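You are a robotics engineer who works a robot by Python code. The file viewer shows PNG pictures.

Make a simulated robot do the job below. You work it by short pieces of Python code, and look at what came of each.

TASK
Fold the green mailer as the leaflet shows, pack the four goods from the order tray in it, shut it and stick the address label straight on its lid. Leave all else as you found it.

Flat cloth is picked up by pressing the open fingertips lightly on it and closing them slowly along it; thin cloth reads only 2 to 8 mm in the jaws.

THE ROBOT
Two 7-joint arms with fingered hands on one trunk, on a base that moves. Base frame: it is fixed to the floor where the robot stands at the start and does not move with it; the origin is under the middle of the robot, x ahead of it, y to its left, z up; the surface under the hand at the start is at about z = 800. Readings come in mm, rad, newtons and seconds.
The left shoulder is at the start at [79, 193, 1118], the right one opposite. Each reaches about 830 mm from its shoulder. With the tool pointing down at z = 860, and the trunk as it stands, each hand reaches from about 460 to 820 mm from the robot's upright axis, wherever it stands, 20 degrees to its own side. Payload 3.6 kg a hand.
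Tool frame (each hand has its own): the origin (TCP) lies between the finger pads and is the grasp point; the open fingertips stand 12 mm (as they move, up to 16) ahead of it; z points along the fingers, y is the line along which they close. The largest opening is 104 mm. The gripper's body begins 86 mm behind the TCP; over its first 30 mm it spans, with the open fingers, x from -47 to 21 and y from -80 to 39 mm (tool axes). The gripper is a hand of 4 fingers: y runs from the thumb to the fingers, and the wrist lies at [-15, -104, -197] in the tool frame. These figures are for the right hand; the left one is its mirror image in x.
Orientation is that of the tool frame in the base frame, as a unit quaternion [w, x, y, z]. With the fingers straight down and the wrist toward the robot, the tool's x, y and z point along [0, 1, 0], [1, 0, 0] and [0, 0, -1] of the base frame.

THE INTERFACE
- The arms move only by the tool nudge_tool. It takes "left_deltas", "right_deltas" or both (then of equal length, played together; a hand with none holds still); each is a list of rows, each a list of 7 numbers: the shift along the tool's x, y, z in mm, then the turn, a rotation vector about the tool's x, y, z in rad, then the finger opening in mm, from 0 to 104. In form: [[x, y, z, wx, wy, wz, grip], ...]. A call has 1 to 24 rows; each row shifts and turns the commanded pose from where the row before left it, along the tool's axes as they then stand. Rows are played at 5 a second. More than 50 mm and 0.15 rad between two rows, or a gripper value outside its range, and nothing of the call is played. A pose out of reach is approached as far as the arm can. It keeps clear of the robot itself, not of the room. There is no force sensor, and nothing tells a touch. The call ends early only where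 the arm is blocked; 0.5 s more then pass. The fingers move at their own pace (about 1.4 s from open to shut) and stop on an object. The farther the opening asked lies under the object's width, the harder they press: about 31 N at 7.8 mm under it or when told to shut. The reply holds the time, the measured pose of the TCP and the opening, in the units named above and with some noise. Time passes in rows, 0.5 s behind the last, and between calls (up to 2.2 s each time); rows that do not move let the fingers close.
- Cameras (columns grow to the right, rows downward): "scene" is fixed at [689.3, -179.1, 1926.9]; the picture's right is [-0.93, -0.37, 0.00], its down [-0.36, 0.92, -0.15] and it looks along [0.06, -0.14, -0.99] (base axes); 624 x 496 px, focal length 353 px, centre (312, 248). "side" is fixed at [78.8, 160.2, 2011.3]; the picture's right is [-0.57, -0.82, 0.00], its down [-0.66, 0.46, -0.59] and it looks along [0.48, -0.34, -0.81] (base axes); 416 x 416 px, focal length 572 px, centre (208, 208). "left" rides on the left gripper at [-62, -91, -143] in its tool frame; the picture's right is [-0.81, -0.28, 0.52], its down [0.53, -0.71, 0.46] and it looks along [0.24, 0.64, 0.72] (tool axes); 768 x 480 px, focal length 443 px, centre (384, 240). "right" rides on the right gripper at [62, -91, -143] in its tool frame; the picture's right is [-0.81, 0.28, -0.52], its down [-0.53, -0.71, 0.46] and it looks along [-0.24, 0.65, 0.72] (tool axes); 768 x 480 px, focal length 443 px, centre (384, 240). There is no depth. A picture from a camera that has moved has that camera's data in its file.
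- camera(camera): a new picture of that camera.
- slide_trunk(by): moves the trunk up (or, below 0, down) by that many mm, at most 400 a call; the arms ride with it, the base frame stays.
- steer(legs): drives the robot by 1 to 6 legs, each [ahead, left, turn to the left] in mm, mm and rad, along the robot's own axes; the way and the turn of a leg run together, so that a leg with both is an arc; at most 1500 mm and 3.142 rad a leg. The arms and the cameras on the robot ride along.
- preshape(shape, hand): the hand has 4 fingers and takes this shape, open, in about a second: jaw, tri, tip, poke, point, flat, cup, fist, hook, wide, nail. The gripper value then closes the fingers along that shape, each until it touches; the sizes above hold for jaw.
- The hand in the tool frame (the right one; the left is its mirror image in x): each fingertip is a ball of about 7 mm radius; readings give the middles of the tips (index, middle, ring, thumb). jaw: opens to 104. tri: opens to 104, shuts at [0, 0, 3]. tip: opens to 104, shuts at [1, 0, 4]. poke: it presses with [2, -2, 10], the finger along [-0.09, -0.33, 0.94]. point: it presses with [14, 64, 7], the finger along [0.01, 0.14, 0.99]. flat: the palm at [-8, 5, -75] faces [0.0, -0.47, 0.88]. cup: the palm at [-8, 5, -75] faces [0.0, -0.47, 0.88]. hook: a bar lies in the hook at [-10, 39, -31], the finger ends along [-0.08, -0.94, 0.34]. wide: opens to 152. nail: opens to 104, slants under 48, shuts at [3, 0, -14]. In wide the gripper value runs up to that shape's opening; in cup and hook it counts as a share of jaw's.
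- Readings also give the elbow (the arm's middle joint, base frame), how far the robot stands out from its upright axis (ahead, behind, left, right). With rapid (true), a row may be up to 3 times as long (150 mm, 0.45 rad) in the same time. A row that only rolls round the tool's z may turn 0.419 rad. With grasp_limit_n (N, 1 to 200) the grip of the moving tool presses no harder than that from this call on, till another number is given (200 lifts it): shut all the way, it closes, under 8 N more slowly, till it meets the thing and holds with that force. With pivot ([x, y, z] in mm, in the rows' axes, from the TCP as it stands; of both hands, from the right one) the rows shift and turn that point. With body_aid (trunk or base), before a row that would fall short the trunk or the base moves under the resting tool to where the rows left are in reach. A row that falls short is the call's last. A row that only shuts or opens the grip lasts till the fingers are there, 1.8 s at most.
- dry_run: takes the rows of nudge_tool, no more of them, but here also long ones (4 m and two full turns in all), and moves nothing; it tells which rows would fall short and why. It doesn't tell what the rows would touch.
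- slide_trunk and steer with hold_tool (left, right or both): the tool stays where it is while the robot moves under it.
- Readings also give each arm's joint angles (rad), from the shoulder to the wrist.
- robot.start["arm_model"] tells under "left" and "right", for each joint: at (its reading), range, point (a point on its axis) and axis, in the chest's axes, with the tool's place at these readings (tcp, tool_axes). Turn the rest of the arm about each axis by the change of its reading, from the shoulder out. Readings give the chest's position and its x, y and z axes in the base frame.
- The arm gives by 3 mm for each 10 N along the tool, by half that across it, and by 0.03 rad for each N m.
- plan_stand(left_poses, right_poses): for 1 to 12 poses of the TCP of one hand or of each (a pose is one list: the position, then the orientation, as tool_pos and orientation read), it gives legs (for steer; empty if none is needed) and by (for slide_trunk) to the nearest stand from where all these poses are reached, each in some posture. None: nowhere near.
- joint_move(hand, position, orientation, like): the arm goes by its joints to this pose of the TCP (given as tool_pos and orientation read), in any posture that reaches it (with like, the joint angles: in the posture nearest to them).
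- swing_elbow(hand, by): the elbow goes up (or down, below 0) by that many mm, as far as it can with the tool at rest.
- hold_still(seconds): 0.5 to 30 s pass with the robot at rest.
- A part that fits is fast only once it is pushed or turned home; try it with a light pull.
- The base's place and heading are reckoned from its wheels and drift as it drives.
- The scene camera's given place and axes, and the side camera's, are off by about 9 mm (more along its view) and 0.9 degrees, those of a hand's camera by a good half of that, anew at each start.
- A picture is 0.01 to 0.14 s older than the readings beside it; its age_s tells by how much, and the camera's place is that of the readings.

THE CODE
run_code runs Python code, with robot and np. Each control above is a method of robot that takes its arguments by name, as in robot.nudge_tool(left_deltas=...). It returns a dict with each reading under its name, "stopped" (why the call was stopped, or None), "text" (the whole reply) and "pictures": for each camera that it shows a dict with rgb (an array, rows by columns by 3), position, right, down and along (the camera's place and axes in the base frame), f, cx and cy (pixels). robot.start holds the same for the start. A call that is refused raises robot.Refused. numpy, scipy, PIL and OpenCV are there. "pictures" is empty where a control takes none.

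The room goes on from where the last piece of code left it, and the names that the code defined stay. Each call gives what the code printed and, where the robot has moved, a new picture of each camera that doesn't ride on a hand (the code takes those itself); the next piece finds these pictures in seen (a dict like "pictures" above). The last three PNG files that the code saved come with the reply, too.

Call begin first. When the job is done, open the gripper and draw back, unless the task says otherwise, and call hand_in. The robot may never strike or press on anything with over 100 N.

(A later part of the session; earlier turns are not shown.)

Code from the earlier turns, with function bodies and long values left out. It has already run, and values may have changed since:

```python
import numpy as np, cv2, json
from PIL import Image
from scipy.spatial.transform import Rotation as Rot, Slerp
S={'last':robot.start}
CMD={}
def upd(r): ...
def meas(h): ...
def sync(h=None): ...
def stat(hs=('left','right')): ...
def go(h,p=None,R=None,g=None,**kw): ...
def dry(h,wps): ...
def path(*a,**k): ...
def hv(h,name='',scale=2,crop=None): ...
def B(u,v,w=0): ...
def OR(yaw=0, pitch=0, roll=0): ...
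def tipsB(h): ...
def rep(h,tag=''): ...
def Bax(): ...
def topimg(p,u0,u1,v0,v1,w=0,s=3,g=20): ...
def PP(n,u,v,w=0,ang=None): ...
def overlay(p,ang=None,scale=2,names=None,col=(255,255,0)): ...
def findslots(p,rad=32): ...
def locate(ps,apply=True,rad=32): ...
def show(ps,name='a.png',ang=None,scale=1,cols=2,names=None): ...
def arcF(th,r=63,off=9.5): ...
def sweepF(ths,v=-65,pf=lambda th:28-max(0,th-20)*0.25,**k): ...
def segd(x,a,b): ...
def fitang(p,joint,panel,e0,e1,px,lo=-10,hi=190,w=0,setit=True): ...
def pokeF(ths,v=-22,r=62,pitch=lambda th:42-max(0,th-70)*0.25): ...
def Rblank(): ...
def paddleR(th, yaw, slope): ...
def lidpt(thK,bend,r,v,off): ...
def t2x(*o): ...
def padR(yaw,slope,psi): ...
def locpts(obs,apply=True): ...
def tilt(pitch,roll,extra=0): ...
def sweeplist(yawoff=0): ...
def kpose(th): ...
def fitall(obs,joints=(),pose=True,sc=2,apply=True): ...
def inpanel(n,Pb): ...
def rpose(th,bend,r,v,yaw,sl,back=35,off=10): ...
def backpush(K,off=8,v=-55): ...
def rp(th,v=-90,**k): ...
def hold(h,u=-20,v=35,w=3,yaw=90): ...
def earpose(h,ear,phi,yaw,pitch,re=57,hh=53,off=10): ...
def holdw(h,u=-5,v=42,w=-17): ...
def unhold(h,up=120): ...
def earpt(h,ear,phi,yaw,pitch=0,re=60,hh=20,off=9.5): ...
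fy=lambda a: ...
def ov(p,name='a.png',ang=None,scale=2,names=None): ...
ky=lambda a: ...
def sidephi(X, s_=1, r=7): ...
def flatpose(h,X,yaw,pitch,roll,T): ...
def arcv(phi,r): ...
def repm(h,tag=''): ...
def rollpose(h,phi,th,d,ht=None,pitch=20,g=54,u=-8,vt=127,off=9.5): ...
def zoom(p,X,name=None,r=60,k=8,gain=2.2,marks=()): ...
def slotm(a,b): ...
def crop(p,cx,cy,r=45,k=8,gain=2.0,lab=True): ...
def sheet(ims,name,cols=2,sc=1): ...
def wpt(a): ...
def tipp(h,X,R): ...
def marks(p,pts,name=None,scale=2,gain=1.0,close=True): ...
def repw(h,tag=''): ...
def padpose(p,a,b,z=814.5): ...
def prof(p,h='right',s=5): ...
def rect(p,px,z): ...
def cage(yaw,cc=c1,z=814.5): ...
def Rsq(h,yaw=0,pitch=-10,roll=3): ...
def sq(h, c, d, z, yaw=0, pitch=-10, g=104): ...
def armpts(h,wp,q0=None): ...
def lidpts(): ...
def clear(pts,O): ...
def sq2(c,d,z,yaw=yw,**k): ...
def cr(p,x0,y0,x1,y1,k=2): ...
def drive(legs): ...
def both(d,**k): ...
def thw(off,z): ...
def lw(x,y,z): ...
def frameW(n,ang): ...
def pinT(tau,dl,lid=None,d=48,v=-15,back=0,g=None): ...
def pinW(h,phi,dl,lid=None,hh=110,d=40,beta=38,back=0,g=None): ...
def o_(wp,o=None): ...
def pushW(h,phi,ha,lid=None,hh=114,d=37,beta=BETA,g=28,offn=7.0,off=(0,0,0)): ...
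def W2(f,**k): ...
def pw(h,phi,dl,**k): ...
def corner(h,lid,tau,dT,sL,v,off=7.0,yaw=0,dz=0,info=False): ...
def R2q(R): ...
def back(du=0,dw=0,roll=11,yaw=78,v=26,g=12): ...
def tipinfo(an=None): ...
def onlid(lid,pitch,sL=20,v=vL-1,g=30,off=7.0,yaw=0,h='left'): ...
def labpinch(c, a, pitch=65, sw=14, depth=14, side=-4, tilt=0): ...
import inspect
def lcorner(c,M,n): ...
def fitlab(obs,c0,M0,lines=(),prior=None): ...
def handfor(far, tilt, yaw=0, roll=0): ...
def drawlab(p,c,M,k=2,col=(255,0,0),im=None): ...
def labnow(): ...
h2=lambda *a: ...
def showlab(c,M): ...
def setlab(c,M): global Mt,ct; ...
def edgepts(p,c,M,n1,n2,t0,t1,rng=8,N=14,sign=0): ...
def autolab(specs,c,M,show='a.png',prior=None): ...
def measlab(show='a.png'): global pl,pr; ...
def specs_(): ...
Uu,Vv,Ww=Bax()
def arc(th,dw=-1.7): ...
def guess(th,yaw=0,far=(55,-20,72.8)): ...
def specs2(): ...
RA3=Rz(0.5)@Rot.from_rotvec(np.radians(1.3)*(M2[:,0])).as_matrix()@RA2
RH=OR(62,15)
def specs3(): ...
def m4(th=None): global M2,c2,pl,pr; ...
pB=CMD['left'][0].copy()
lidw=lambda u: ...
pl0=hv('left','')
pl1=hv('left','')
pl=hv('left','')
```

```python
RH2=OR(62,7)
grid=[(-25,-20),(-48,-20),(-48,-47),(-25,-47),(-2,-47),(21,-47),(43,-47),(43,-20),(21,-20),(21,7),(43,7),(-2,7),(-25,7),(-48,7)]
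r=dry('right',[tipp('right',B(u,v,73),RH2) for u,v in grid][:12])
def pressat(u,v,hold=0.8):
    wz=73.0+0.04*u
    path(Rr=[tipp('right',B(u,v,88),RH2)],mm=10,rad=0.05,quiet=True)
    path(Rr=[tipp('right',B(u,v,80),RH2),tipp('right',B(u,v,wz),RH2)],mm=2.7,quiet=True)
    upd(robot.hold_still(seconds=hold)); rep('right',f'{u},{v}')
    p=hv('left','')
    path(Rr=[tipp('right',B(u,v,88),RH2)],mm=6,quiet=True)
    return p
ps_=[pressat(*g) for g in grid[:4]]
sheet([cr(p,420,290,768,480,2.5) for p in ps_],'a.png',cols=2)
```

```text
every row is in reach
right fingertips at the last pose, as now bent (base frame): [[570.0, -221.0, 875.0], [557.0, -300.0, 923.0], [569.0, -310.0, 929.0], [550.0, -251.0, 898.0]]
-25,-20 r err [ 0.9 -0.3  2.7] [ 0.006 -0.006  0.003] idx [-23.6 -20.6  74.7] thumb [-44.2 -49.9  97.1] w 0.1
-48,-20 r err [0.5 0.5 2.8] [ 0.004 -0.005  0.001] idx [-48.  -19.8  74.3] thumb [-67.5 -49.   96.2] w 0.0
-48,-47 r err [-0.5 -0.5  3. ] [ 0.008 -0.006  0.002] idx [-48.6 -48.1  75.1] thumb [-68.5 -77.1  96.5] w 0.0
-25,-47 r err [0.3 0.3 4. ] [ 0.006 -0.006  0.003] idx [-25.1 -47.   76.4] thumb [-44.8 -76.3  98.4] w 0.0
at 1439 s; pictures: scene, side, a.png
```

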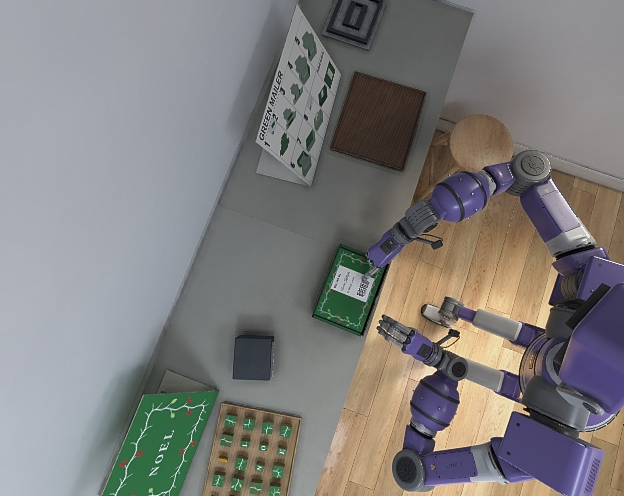

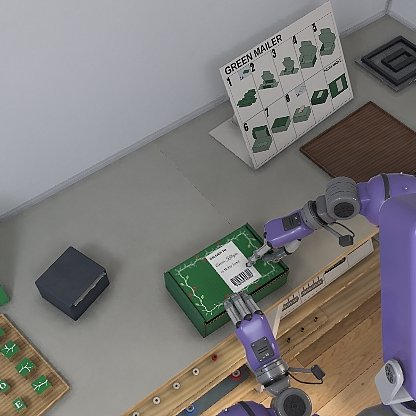

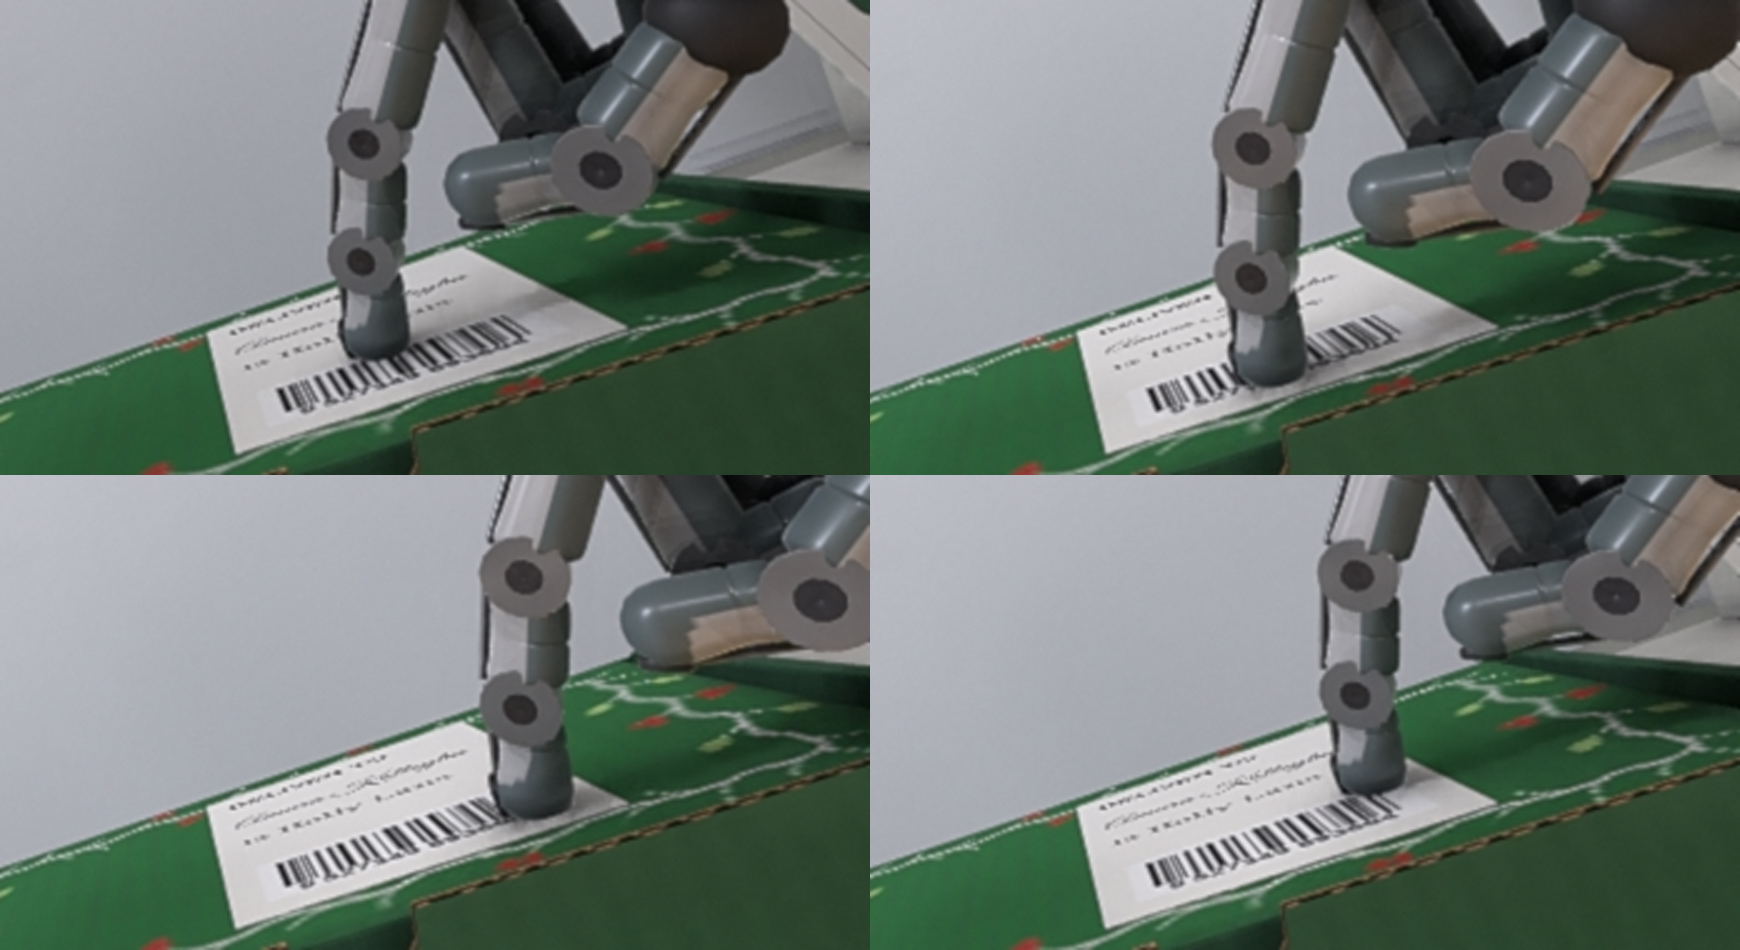

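```python
ps_=[pressat(*g) for g in grid[4:]]
sheet([cr(p,420,290,768,480,1.5) for p in ps_],'a.png',cols=3)
```

```text
-2,-47 r err [-1.3 -1.6  2.5] [ 0.001 -0.002  0.003] idx [ -2.8 -47.8  76.8] thumb [-23.3 -78.   97.6] w 95.8
21,-47 r err [ 0.2 -2.4  3.5] [-0.001 -0.002  0.004] idx [ 21.4 -49.1  78.7] thumb [  1.2 -78.8  99.4] w 95.8
43,-47 r err [0.5 0.7 3.2] [ 0.003 -0.003  0.003] idx [ 43.  -46.3  78.3] thumb [ 23.4 -75.8 100.2] w 0.1
43,-20 r err [0.8 0.7 3.1] [ 0.    -0.004 -0.001] idx [ 44.2 -19.9  77.3] thumb [ 23.9 -48.7 100. ] w 96.0
21,-20 r err [-0.3 -0.6  3.1] [ 0.001 -0.002  0.002] idx [ 20.3 -20.5  77. ] thumb [  0.8 -50.   99.1] w 96.2
21,7 r err [-0.2 -0.8  3.3] [ 0.001 -0.     0.004] idx [21.4  5.8 78.2] thumb [  0.9 -23.3  99.3] w 95.9
43,7 r err [-0.1  0.9  3.1] [-0.003  0.001  0.004] idx [43.5  7.2 77.3] thumb [ 23.  -21.4  99.9] w 95.8
-2,7 r err [ 0.7 -0.1  4.1] [ 0.    -0.004  0.003] idx [-1.6  6.6 77.7] thumb [-21.3 -22.5  99.2] w 0.0
-25,7 r err [-0.6 -0.1  3.3] [ 0.001 -0.002 -0.   ] idx [-26.4   6.5  75.5] thumb [-45.5 -22.5  97.5] w 0.1
-48,7 r err [ 1.2 -2.1  3. ] [-0.001 -0.002  0.001] idx [-47.2   5.5  73.6] thumb [-66.8 -24.5  96.2] w 0.1
at 1483 s; pictures: scene, side, a.png
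```

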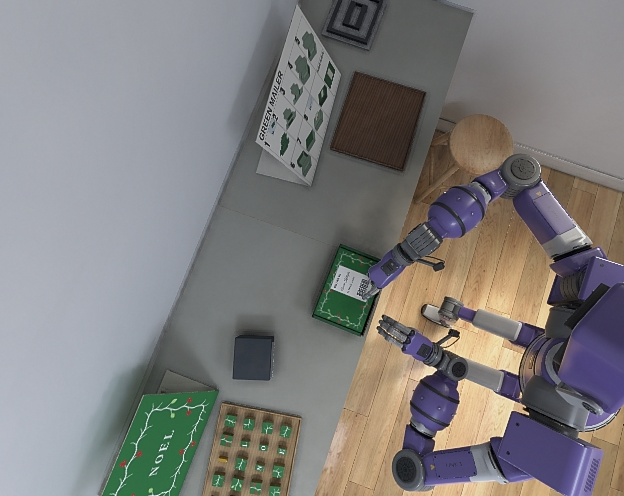

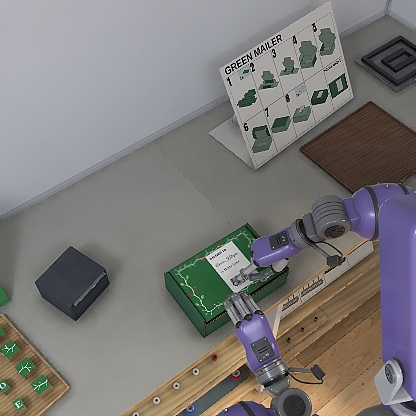

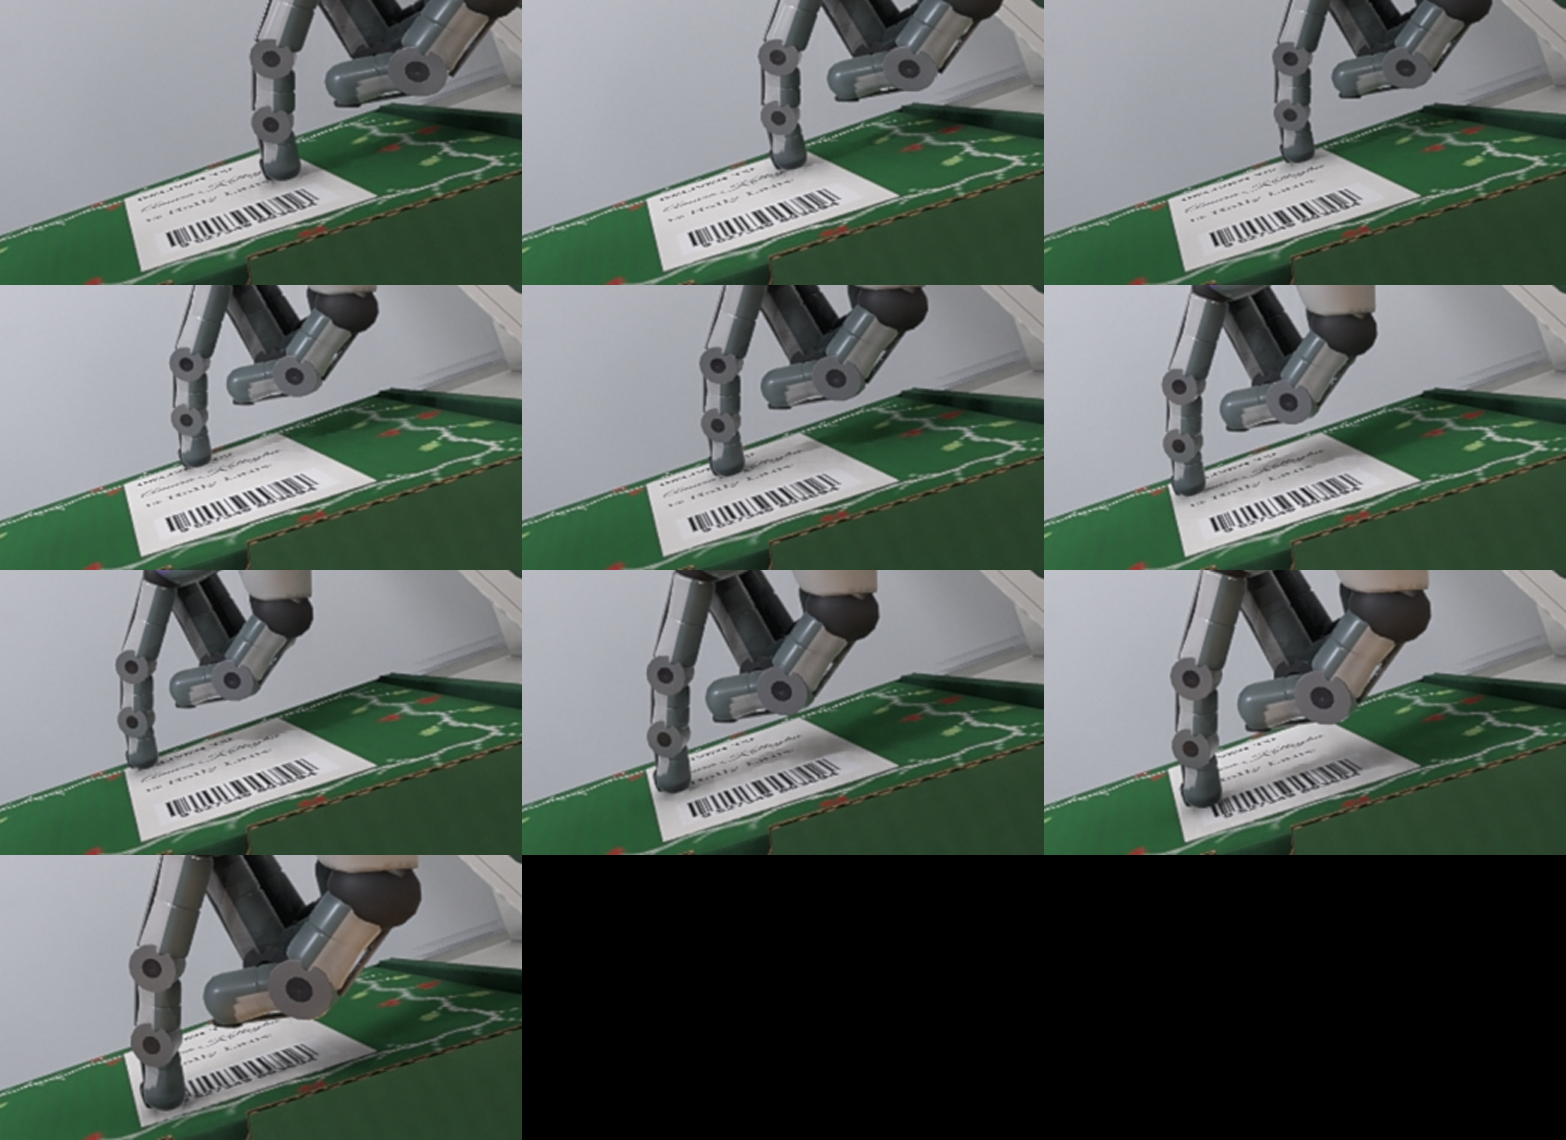

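```python
VW=tipp('right',B(50,-60,135),RH2)
path(Rr=[tipp('right',B(-30,0,100),RH2),VW],mm=12,quiet=True)
upd(robot.hold_still(seconds=0.7)); ra=hv('right',''); la_=hv('left','')
path(Rr=[tipp('right',B(-4,-20,88),RH2)],mm=12,quiet=True)
path(Rr=[tipp('right',B(-4,-20,80),RH2),tipp('right',B(-4,-20,76.3),RH2)],mm=2,quiet=True)
upd(robot.hold_still(seconds=0.5)); rep('right'); lb_=hv('left','')
path(Rr=[tipp('right',B(1.5,-20,76.5),RH2)],mm=0.8,quiet=True)
upd(robot.hold_still(seconds=0.5)); rep('right'); lc_=hv('left','')
path(Rr=[tipp('right',B(1.5,-20,90),RH2)],mm=5,quiet=True); path(Rr=[VW],mm=12,quiet=True)
upd(robot.hold_still(seconds=0.7)); rb=hv('right','')
sheet([topimg(p,-90,85,-80,45,w=71,s=6,g=10) for p in (ra,rb)],'a.png',cols=2)
sheet([cr(p,480,370,740,480,6) for p in (lb_,lc_)],'b.png',cols=1,sc=0.9)
```

```text
r err [ 0.7 -1.   3.6] [-0.003 -0.001  0.001] idx [ -3.7 -20.4  79.3] thumb [-23.2 -50.3 102. ] w 0.1
 r err [ 0.3 -0.7  4. ] [-0.003 -0.001  0.001] idx [  1.4 -20.1  79.9] thumb [-18.1 -50.  102.6] w 0.1
at 1496 s; pictures: scene, side, a.png, b.png
```

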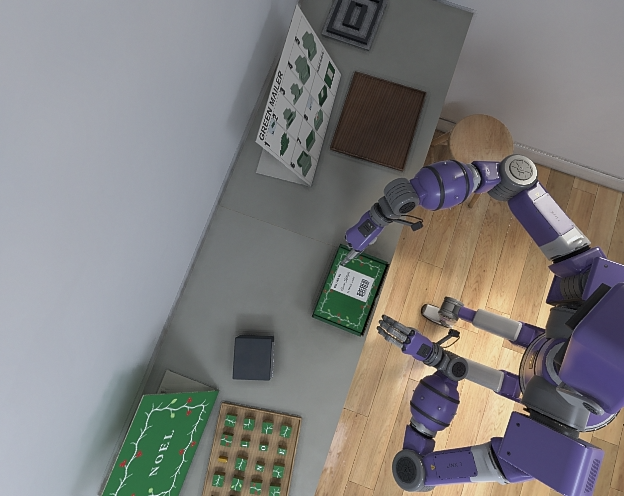

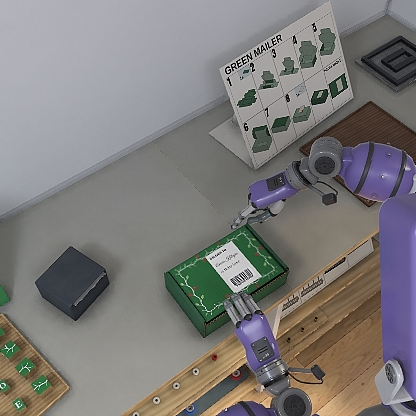

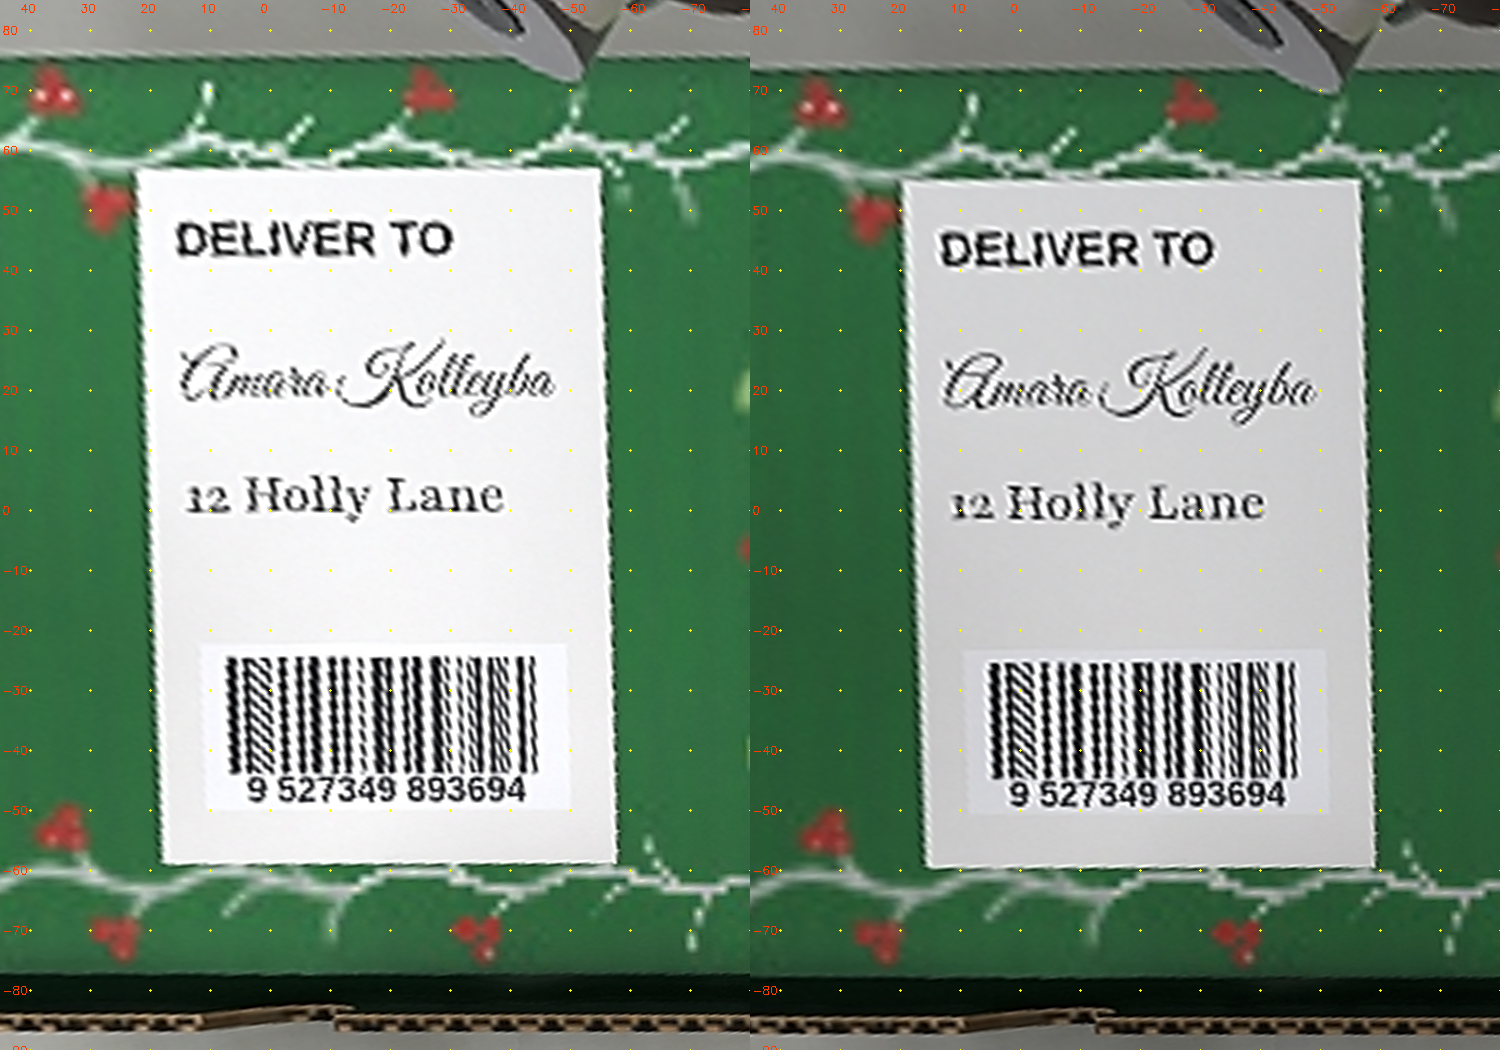

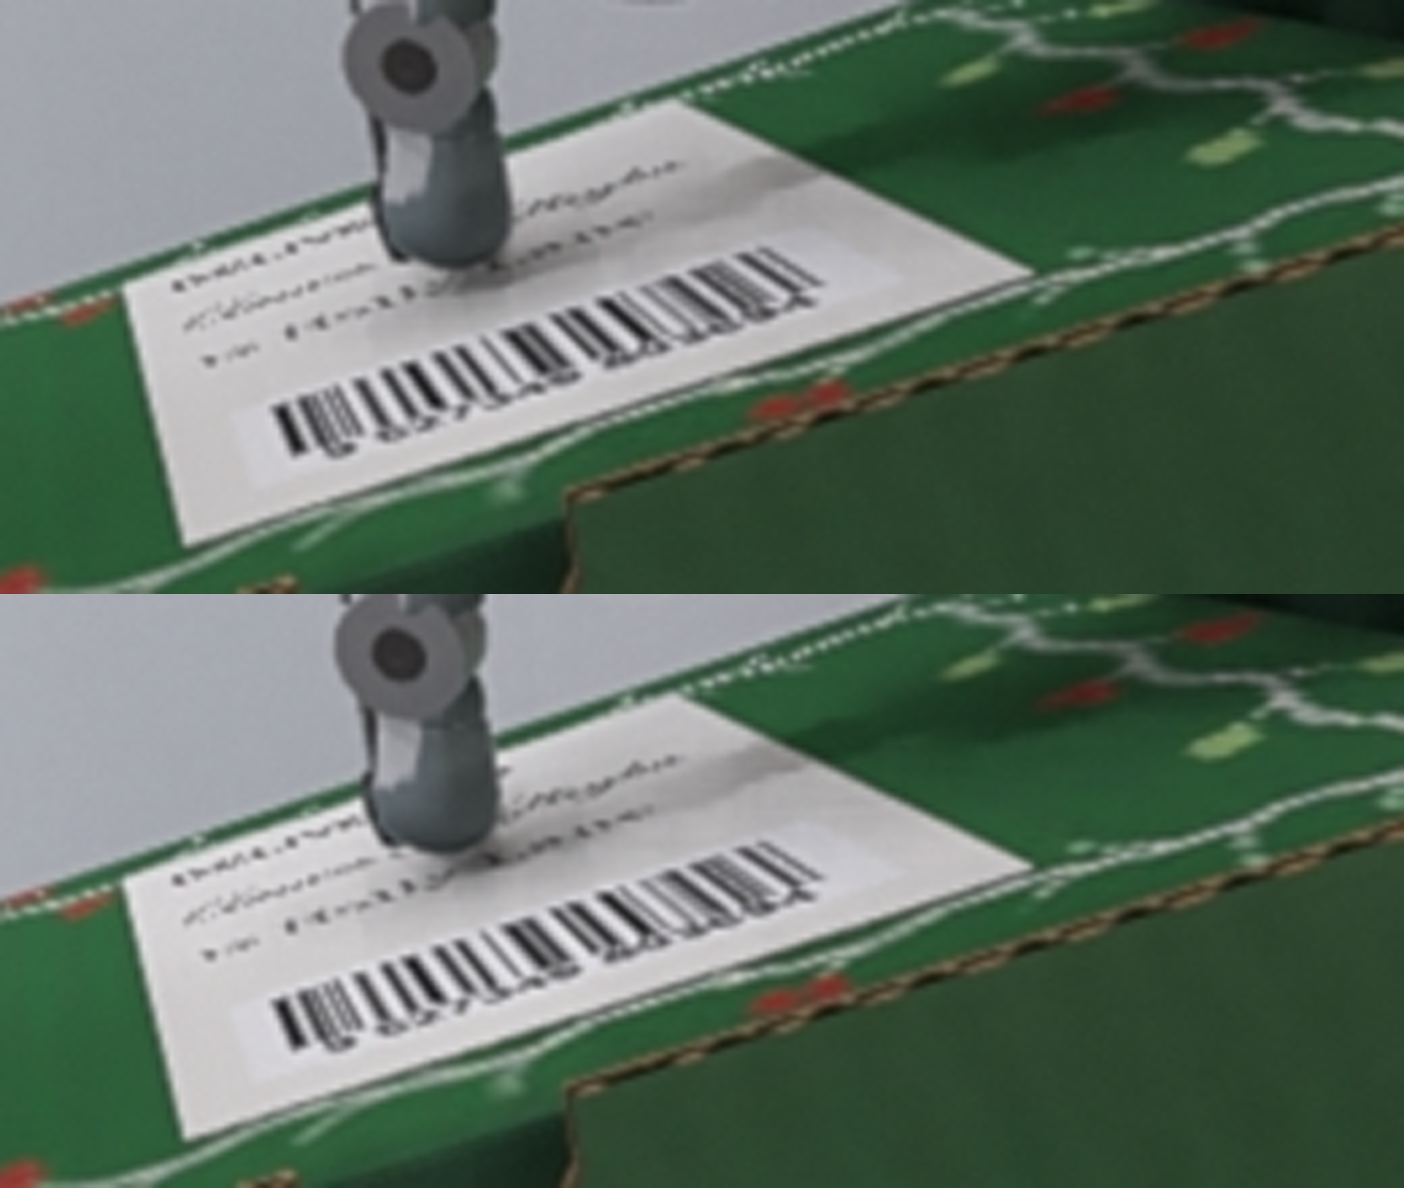

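```python
stat(('right',))
path(Rr=[tipp('right',B(-2,-20,88),RH2)],mm=12,quiet=True)
upd(robot.hold_still(seconds=0.5)); rep('right','88')
ims=[]
for w_ in (80,77,75,73,71,69):
    path(Rr=[tipp('right',B(-2,-20,w_),RH2)],mm=2.7,quiet=True)
    upd(robot.hold_still(seconds=0.7)); rep('right',str(w_))
    ims.append(cr(hv('left',''),520,370,620,450,6))
    if meas('right')[0][2]-CMD['right'][0][2]>7: break
path(Rr=[tipp('right',B(-2,-20,88),RH2)],mm=6,quiet=True)
upd(robot.hold_still(seconds=0.5)); rep('right','88')
sheet(ims,'a.png',cols=3)
```

```text
right pos [ 607.6 -348.9  933.6] err [-0.1  0.3  3.4] rot err [-0.003 -0.001  0.001] w 0.1 point elbow [327.9, -631.5, 1089.9] q [1.953, 0.752, -1.344, 1.47, 1.78, -0.979, -0.503]
88 r err [-0.7  0.4  4. ] [-0.003 -0.001  0.001] idx [ -3.  -19.   91.4] thumb [-22.6 -48.9 114.1] w 0.1
80 r err [-0.5 -1.   3.8] [-0.003 -0.001  0.001] idx [ -2.9 -20.4  83.2] thumb [-22.4 -50.3 105.9] w 0.1
77 r err [ 0.1 -0.9  5.5] [-0.003 -0.001  0.001] idx [ -2.3 -20.3  81.9] thumb [-21.8 -50.2 104.6] w 0.1
75 r err [-0.6  0.4  4. ] [-0.003 -0.001  0.001] idx [ -2.9 -19.   78.4] thumb [-22.5 -48.9 101.1] w 0.1
73 r err [ 0.7 -0.7  3.6] [-0.003 -0.001  0.001] idx [ -1.7 -20.1  76. ] thumb [-21.2 -50.   98.7] w 96.0
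71 r err [-0.3 -1.6  5.1] [ 0.    -0.004  0.001] idx [ -2.7 -21.   75.7] thumb [-22.3 -51.   98.3] w 0.0
69 r err [ 0.5 -0.7  6.6] [ 0.004 -0.005  0.001] idx [ -1.6 -20.9  76.4] thumb [-21.5 -50.3  97.9] w 95.9
88 r err [ 1.3 -0.4  4.1] [-0.005 -0.001  0.004] idx [ -0.8 -20.8  92.2] thumb [-20.6 -49.7 114.1] w 0.2
at 1507 s; pictures: scene, side, a.png
```

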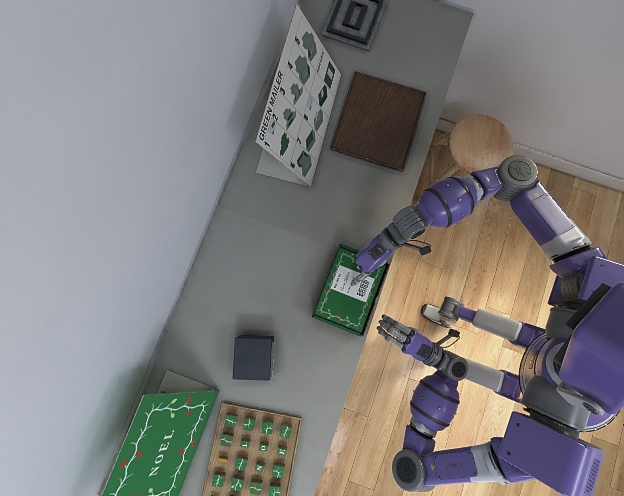

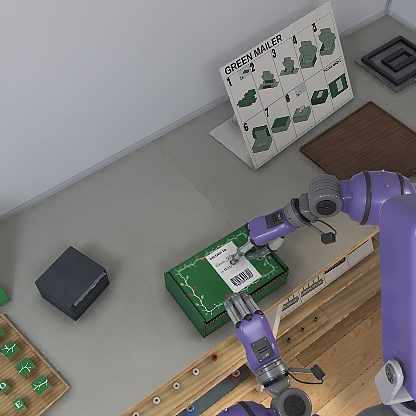

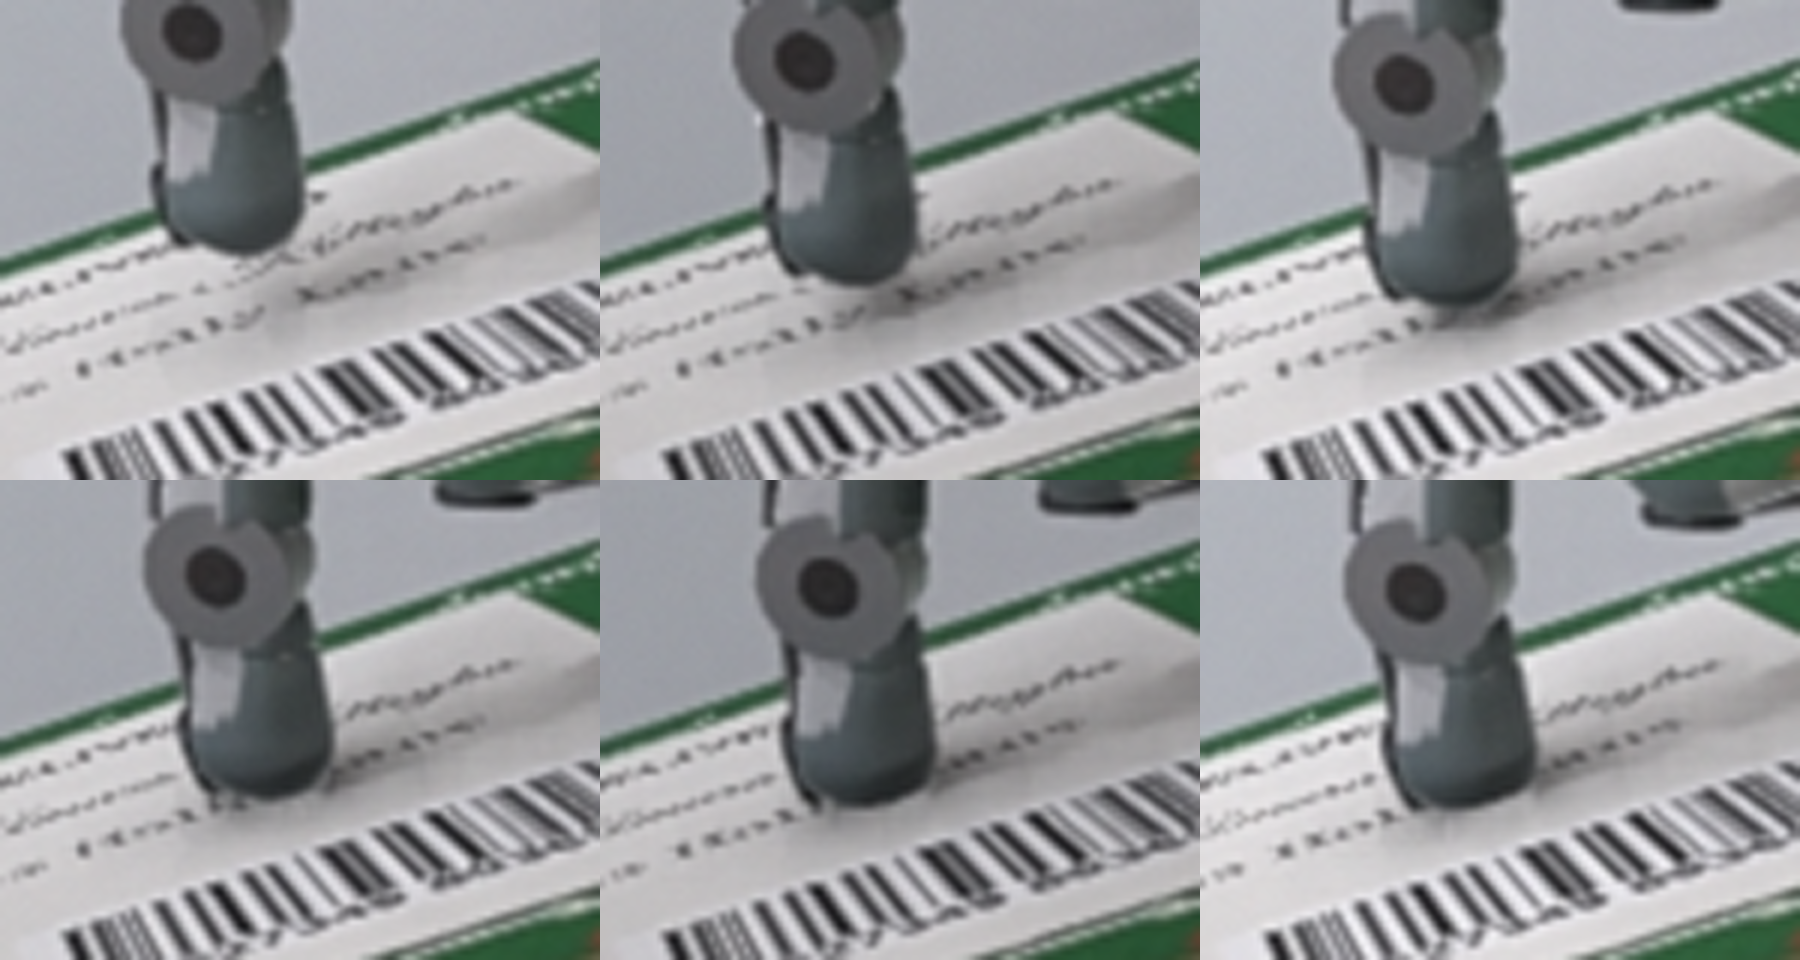

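```python
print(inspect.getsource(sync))
OFF=[4.0]
def press2(u,v,over=5.0,hold=1.0):
    path(Rr=[tipp('right',B(u,v,87-OFF[0]),RH2)],mm=10,rad=0.05,quiet=True)
    upd(robot.hold_still(seconds=0.5))
    e=meas('right')[0][2]-CMD['right'][0][2]; OFF[0]=0.5*OFF[0]+0.5*e
    r0_=Rot.from_matrix(meas('right')[1])
    wz=76.5+0.035*u-over-OFF[0]
    path(Rr=[tipp('right',B(u,v,79-OFF[0]),RH2),tipp('right',B(u,v,wz),RH2)],mm=2.7,quiet=True)
    upd(robot.hold_still(seconds=hold))
    e2=meas('right')[0][2]-CMD['right'][0][2]-OFF[0]; dr=(Rot.from_matrix(meas('right')[1])*r0_.inv()).magnitude()
    print((u,v),'off',round(OFF[0],1),'give',round(e2,1),'rot',round(dr,3),'idx',tipsB('right')[0].round(1))
    p=hv('left','')
    path(Rr=[tipp('right',B(u,v,87-OFF[0]),RH2)],mm=6,quiet=True)
    return p
ps_=[press2(*g) for g in [(-2,-20)]+grid]
sheet([cr(p,480,340,740,480,1.7) for p in ps_],'a.png',cols=4)
```

```text
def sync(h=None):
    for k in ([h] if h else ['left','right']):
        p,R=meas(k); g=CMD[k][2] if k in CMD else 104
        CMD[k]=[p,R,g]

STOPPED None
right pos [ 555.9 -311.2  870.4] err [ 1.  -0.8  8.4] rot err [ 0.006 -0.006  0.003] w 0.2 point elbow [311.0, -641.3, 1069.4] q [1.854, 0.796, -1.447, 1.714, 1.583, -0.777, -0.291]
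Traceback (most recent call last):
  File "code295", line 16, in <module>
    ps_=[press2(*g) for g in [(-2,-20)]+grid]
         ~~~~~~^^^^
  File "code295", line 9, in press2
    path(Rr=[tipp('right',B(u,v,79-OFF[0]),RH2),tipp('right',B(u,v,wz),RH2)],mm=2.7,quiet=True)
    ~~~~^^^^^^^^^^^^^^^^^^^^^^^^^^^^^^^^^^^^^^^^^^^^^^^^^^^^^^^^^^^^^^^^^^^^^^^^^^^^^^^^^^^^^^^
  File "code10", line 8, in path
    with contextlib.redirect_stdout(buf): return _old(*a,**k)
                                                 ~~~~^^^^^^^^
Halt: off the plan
at 1510 s; pictures: scene, side
```

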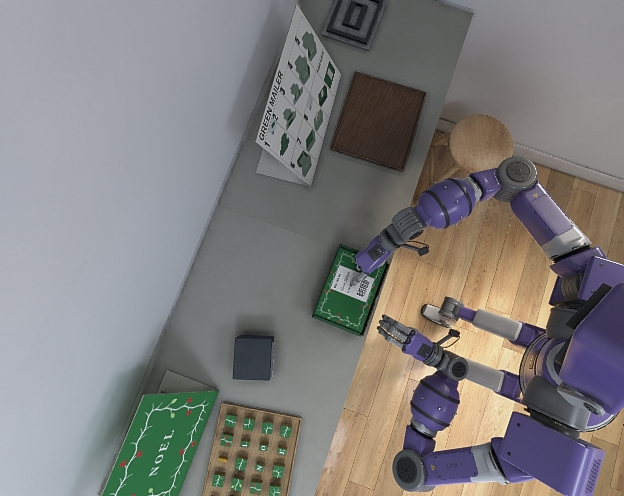

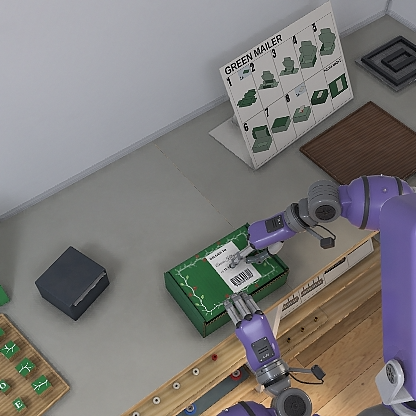

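```python
go('right',CMD['right'][0]+np.array([0,0,16.]),tol=15,mm=6)
upd(robot.hold_still(seconds=0.7)); sync('right'); OFF[0]=0
ps_=[press2(*g) for g in grid]
sheet([cr(p,480,340,740,480,1.7) for p in ps_],'a.png',cols=4)
```

```text
right pos [ 555.6 -311.6  882. ] err [ 0.7 -1.2  4. ] rot err [-0.003  0.001  0.004] w 95.8 point elbow [313.1, -644.4, 1070.7] q [1.878, 0.798, -1.436, 1.723, 1.588, -0.813, -0.272]
(-25, -20) off 0.3 give 2.6 rot 0.019 idx [-25.6 -19.5  74.1]
(-48, -20) off -0.9 give 3.6 rot 0.015 idx [-48.6 -18.5  73.8]
(-48, -47) off -0.7 give 2.3 rot 0.018 idx [-49.1 -48.7  72.9]
(-25, -47) off -0.7 give 2.3 rot 0.015 idx [-25.3 -47.8  74.3]
(-2, -47) off -0.6 give 3.8 rot 0.014 idx [ -1.6 -47.7  76.3]
(21, -47) off -0.5 give 2.6 rot 0.017 idx [ 20.  -48.2  76.2]
(43, -47) off -0.1 give 3.3 rot 0.015 idx [ 44.1 -47.7  77.6]
(43, -20) off -0.5 give 3.8 rot 0.012 idx [ 42.8 -19.2  77.1]
(21, -20) off -1.2 give 3.2 rot 0.016 idx [ 22.6 -19.1  75.5]
(21, 7) off -0.7 give 3.0 rot 0.013 idx [21.8  6.8 76.1]
(43, 7) off -0.8 give 4.8 rot 0.017 idx [42.9  6.8 77.1]
(-2, 7) off -0.7 give 3.0 rot 0.018 idx [-0.   7.8 74.9]
(-25, 7) off 0.0 give 3.6 rot 0.017 idx [-24.9   5.9  75.3]
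(-48, 7) off -0.4 give 2.9 rot 0.018 idx [-47.3   6.   73.8]
at 1587 s; pictures: scene, side, a.png
```

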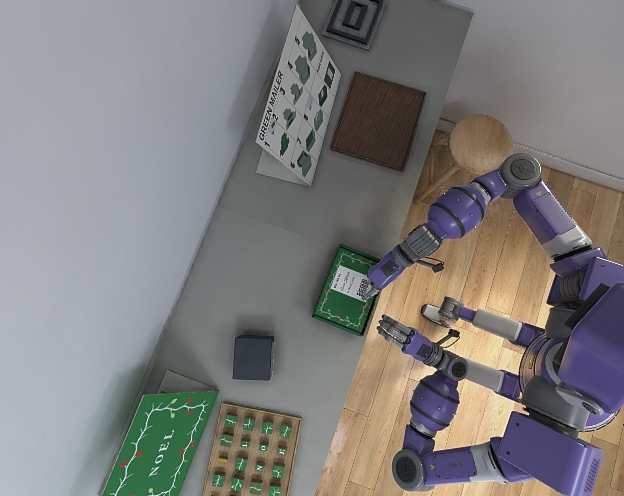

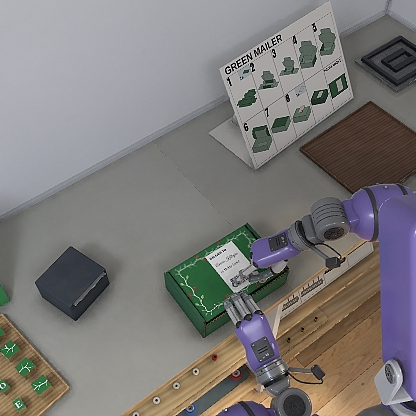

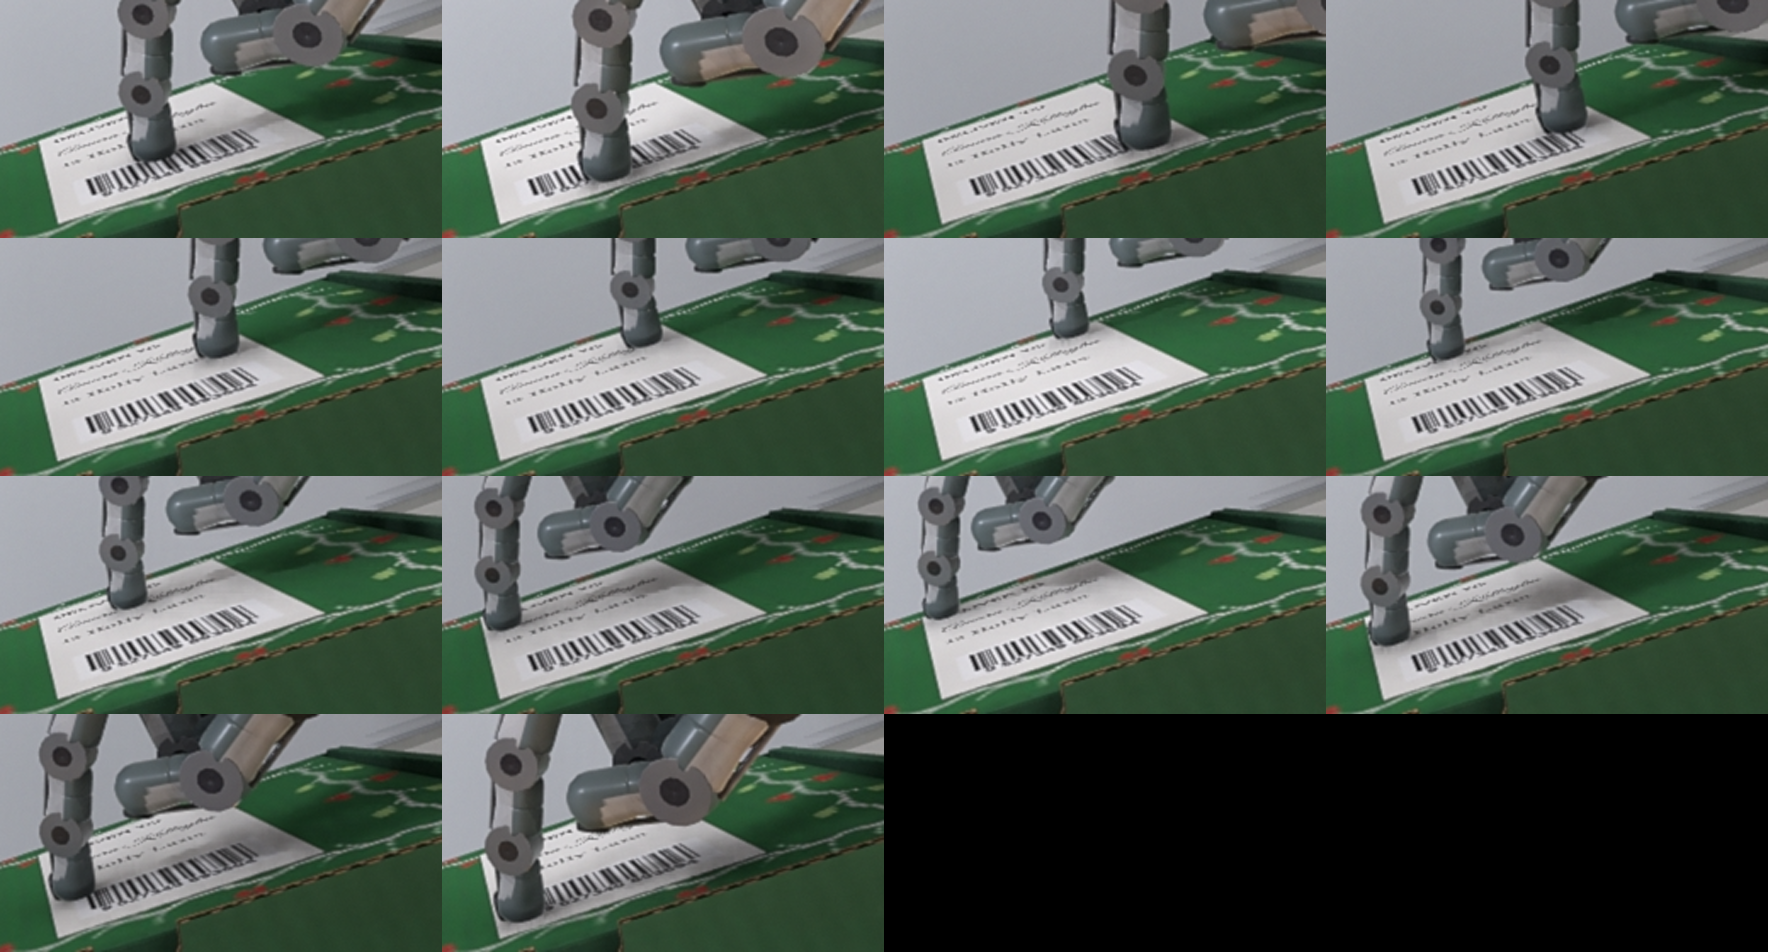

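```python
path(Rr=[tipp('right',B(-30,0,100),RH2),VW],mm=12,quiet=True)
upd(robot.hold_still(seconds=0.7)); ra=hv('right',''); rep('right')
path(Rr=[tipp('right',B(-5,-20,88),RH2)],mm=12,quiet=True)
upd(robot.hold_still(seconds=0.5)); rep('right')
path(Rr=[tipp('right',B(-5,-20,80),RH2),tipp('right',B(-5,-20,74.8),RH2)],mm=2,quiet=True)
upd(robot.hold_still(seconds=0.5)); rep('right'); lb_=hv('left','')
path(Rr=[tipp('right',B(2,-20,75.0),RH2)],mm=0.8,quiet=True)
upd(robot.hold_still(seconds=0.5)); rep('right'); lc_=hv('left','')
path(Rr=[tipp('right',B(2,-20,90),RH2)],mm=5,quiet=True); path(Rr=[VW],mm=12,quiet=True)
upd(robot.hold_still(seconds=0.7)); rb=hv('right','')
sheet([topimg(p,-90,85,-80,45,w=71,s=6,g=10) for p in (ra,rb)],'a.png',cols=2)
sheet([cr(p,480,370,740,480,6) for p in (lb_,lc_)],'b.png',cols=1,sc=0.9)
```

```text
r err [ 1.  -0.5 -1.5] [-0.002  0.005 -0.006] idx [ 51.8 -61.7 133.2] thumb [ 31.5 -89.8 155.6] w 95.9
 r err [ 0.8 -0.  -0.8] [-0.002  0.005 -0.006] idx [ -3.3 -21.3  86.9] thumb [-23.6 -49.4 109.3] w 95.9
 r err [ 0.5 -0.6  1.1] [ 0.004  0.002 -0.006] idx [ -4.2 -21.6  75.8] thumb [-24.  -50.2  98.2] w 0.0
 r err [0.  0.8 0.5] [-0.001  0.001 -0.002] idx [  1.9 -20.9  76.1] thumb [-17.7 -48.6  97.7] w 95.9
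at 1601 s; pictures: scene, side, a.png, b.png
```

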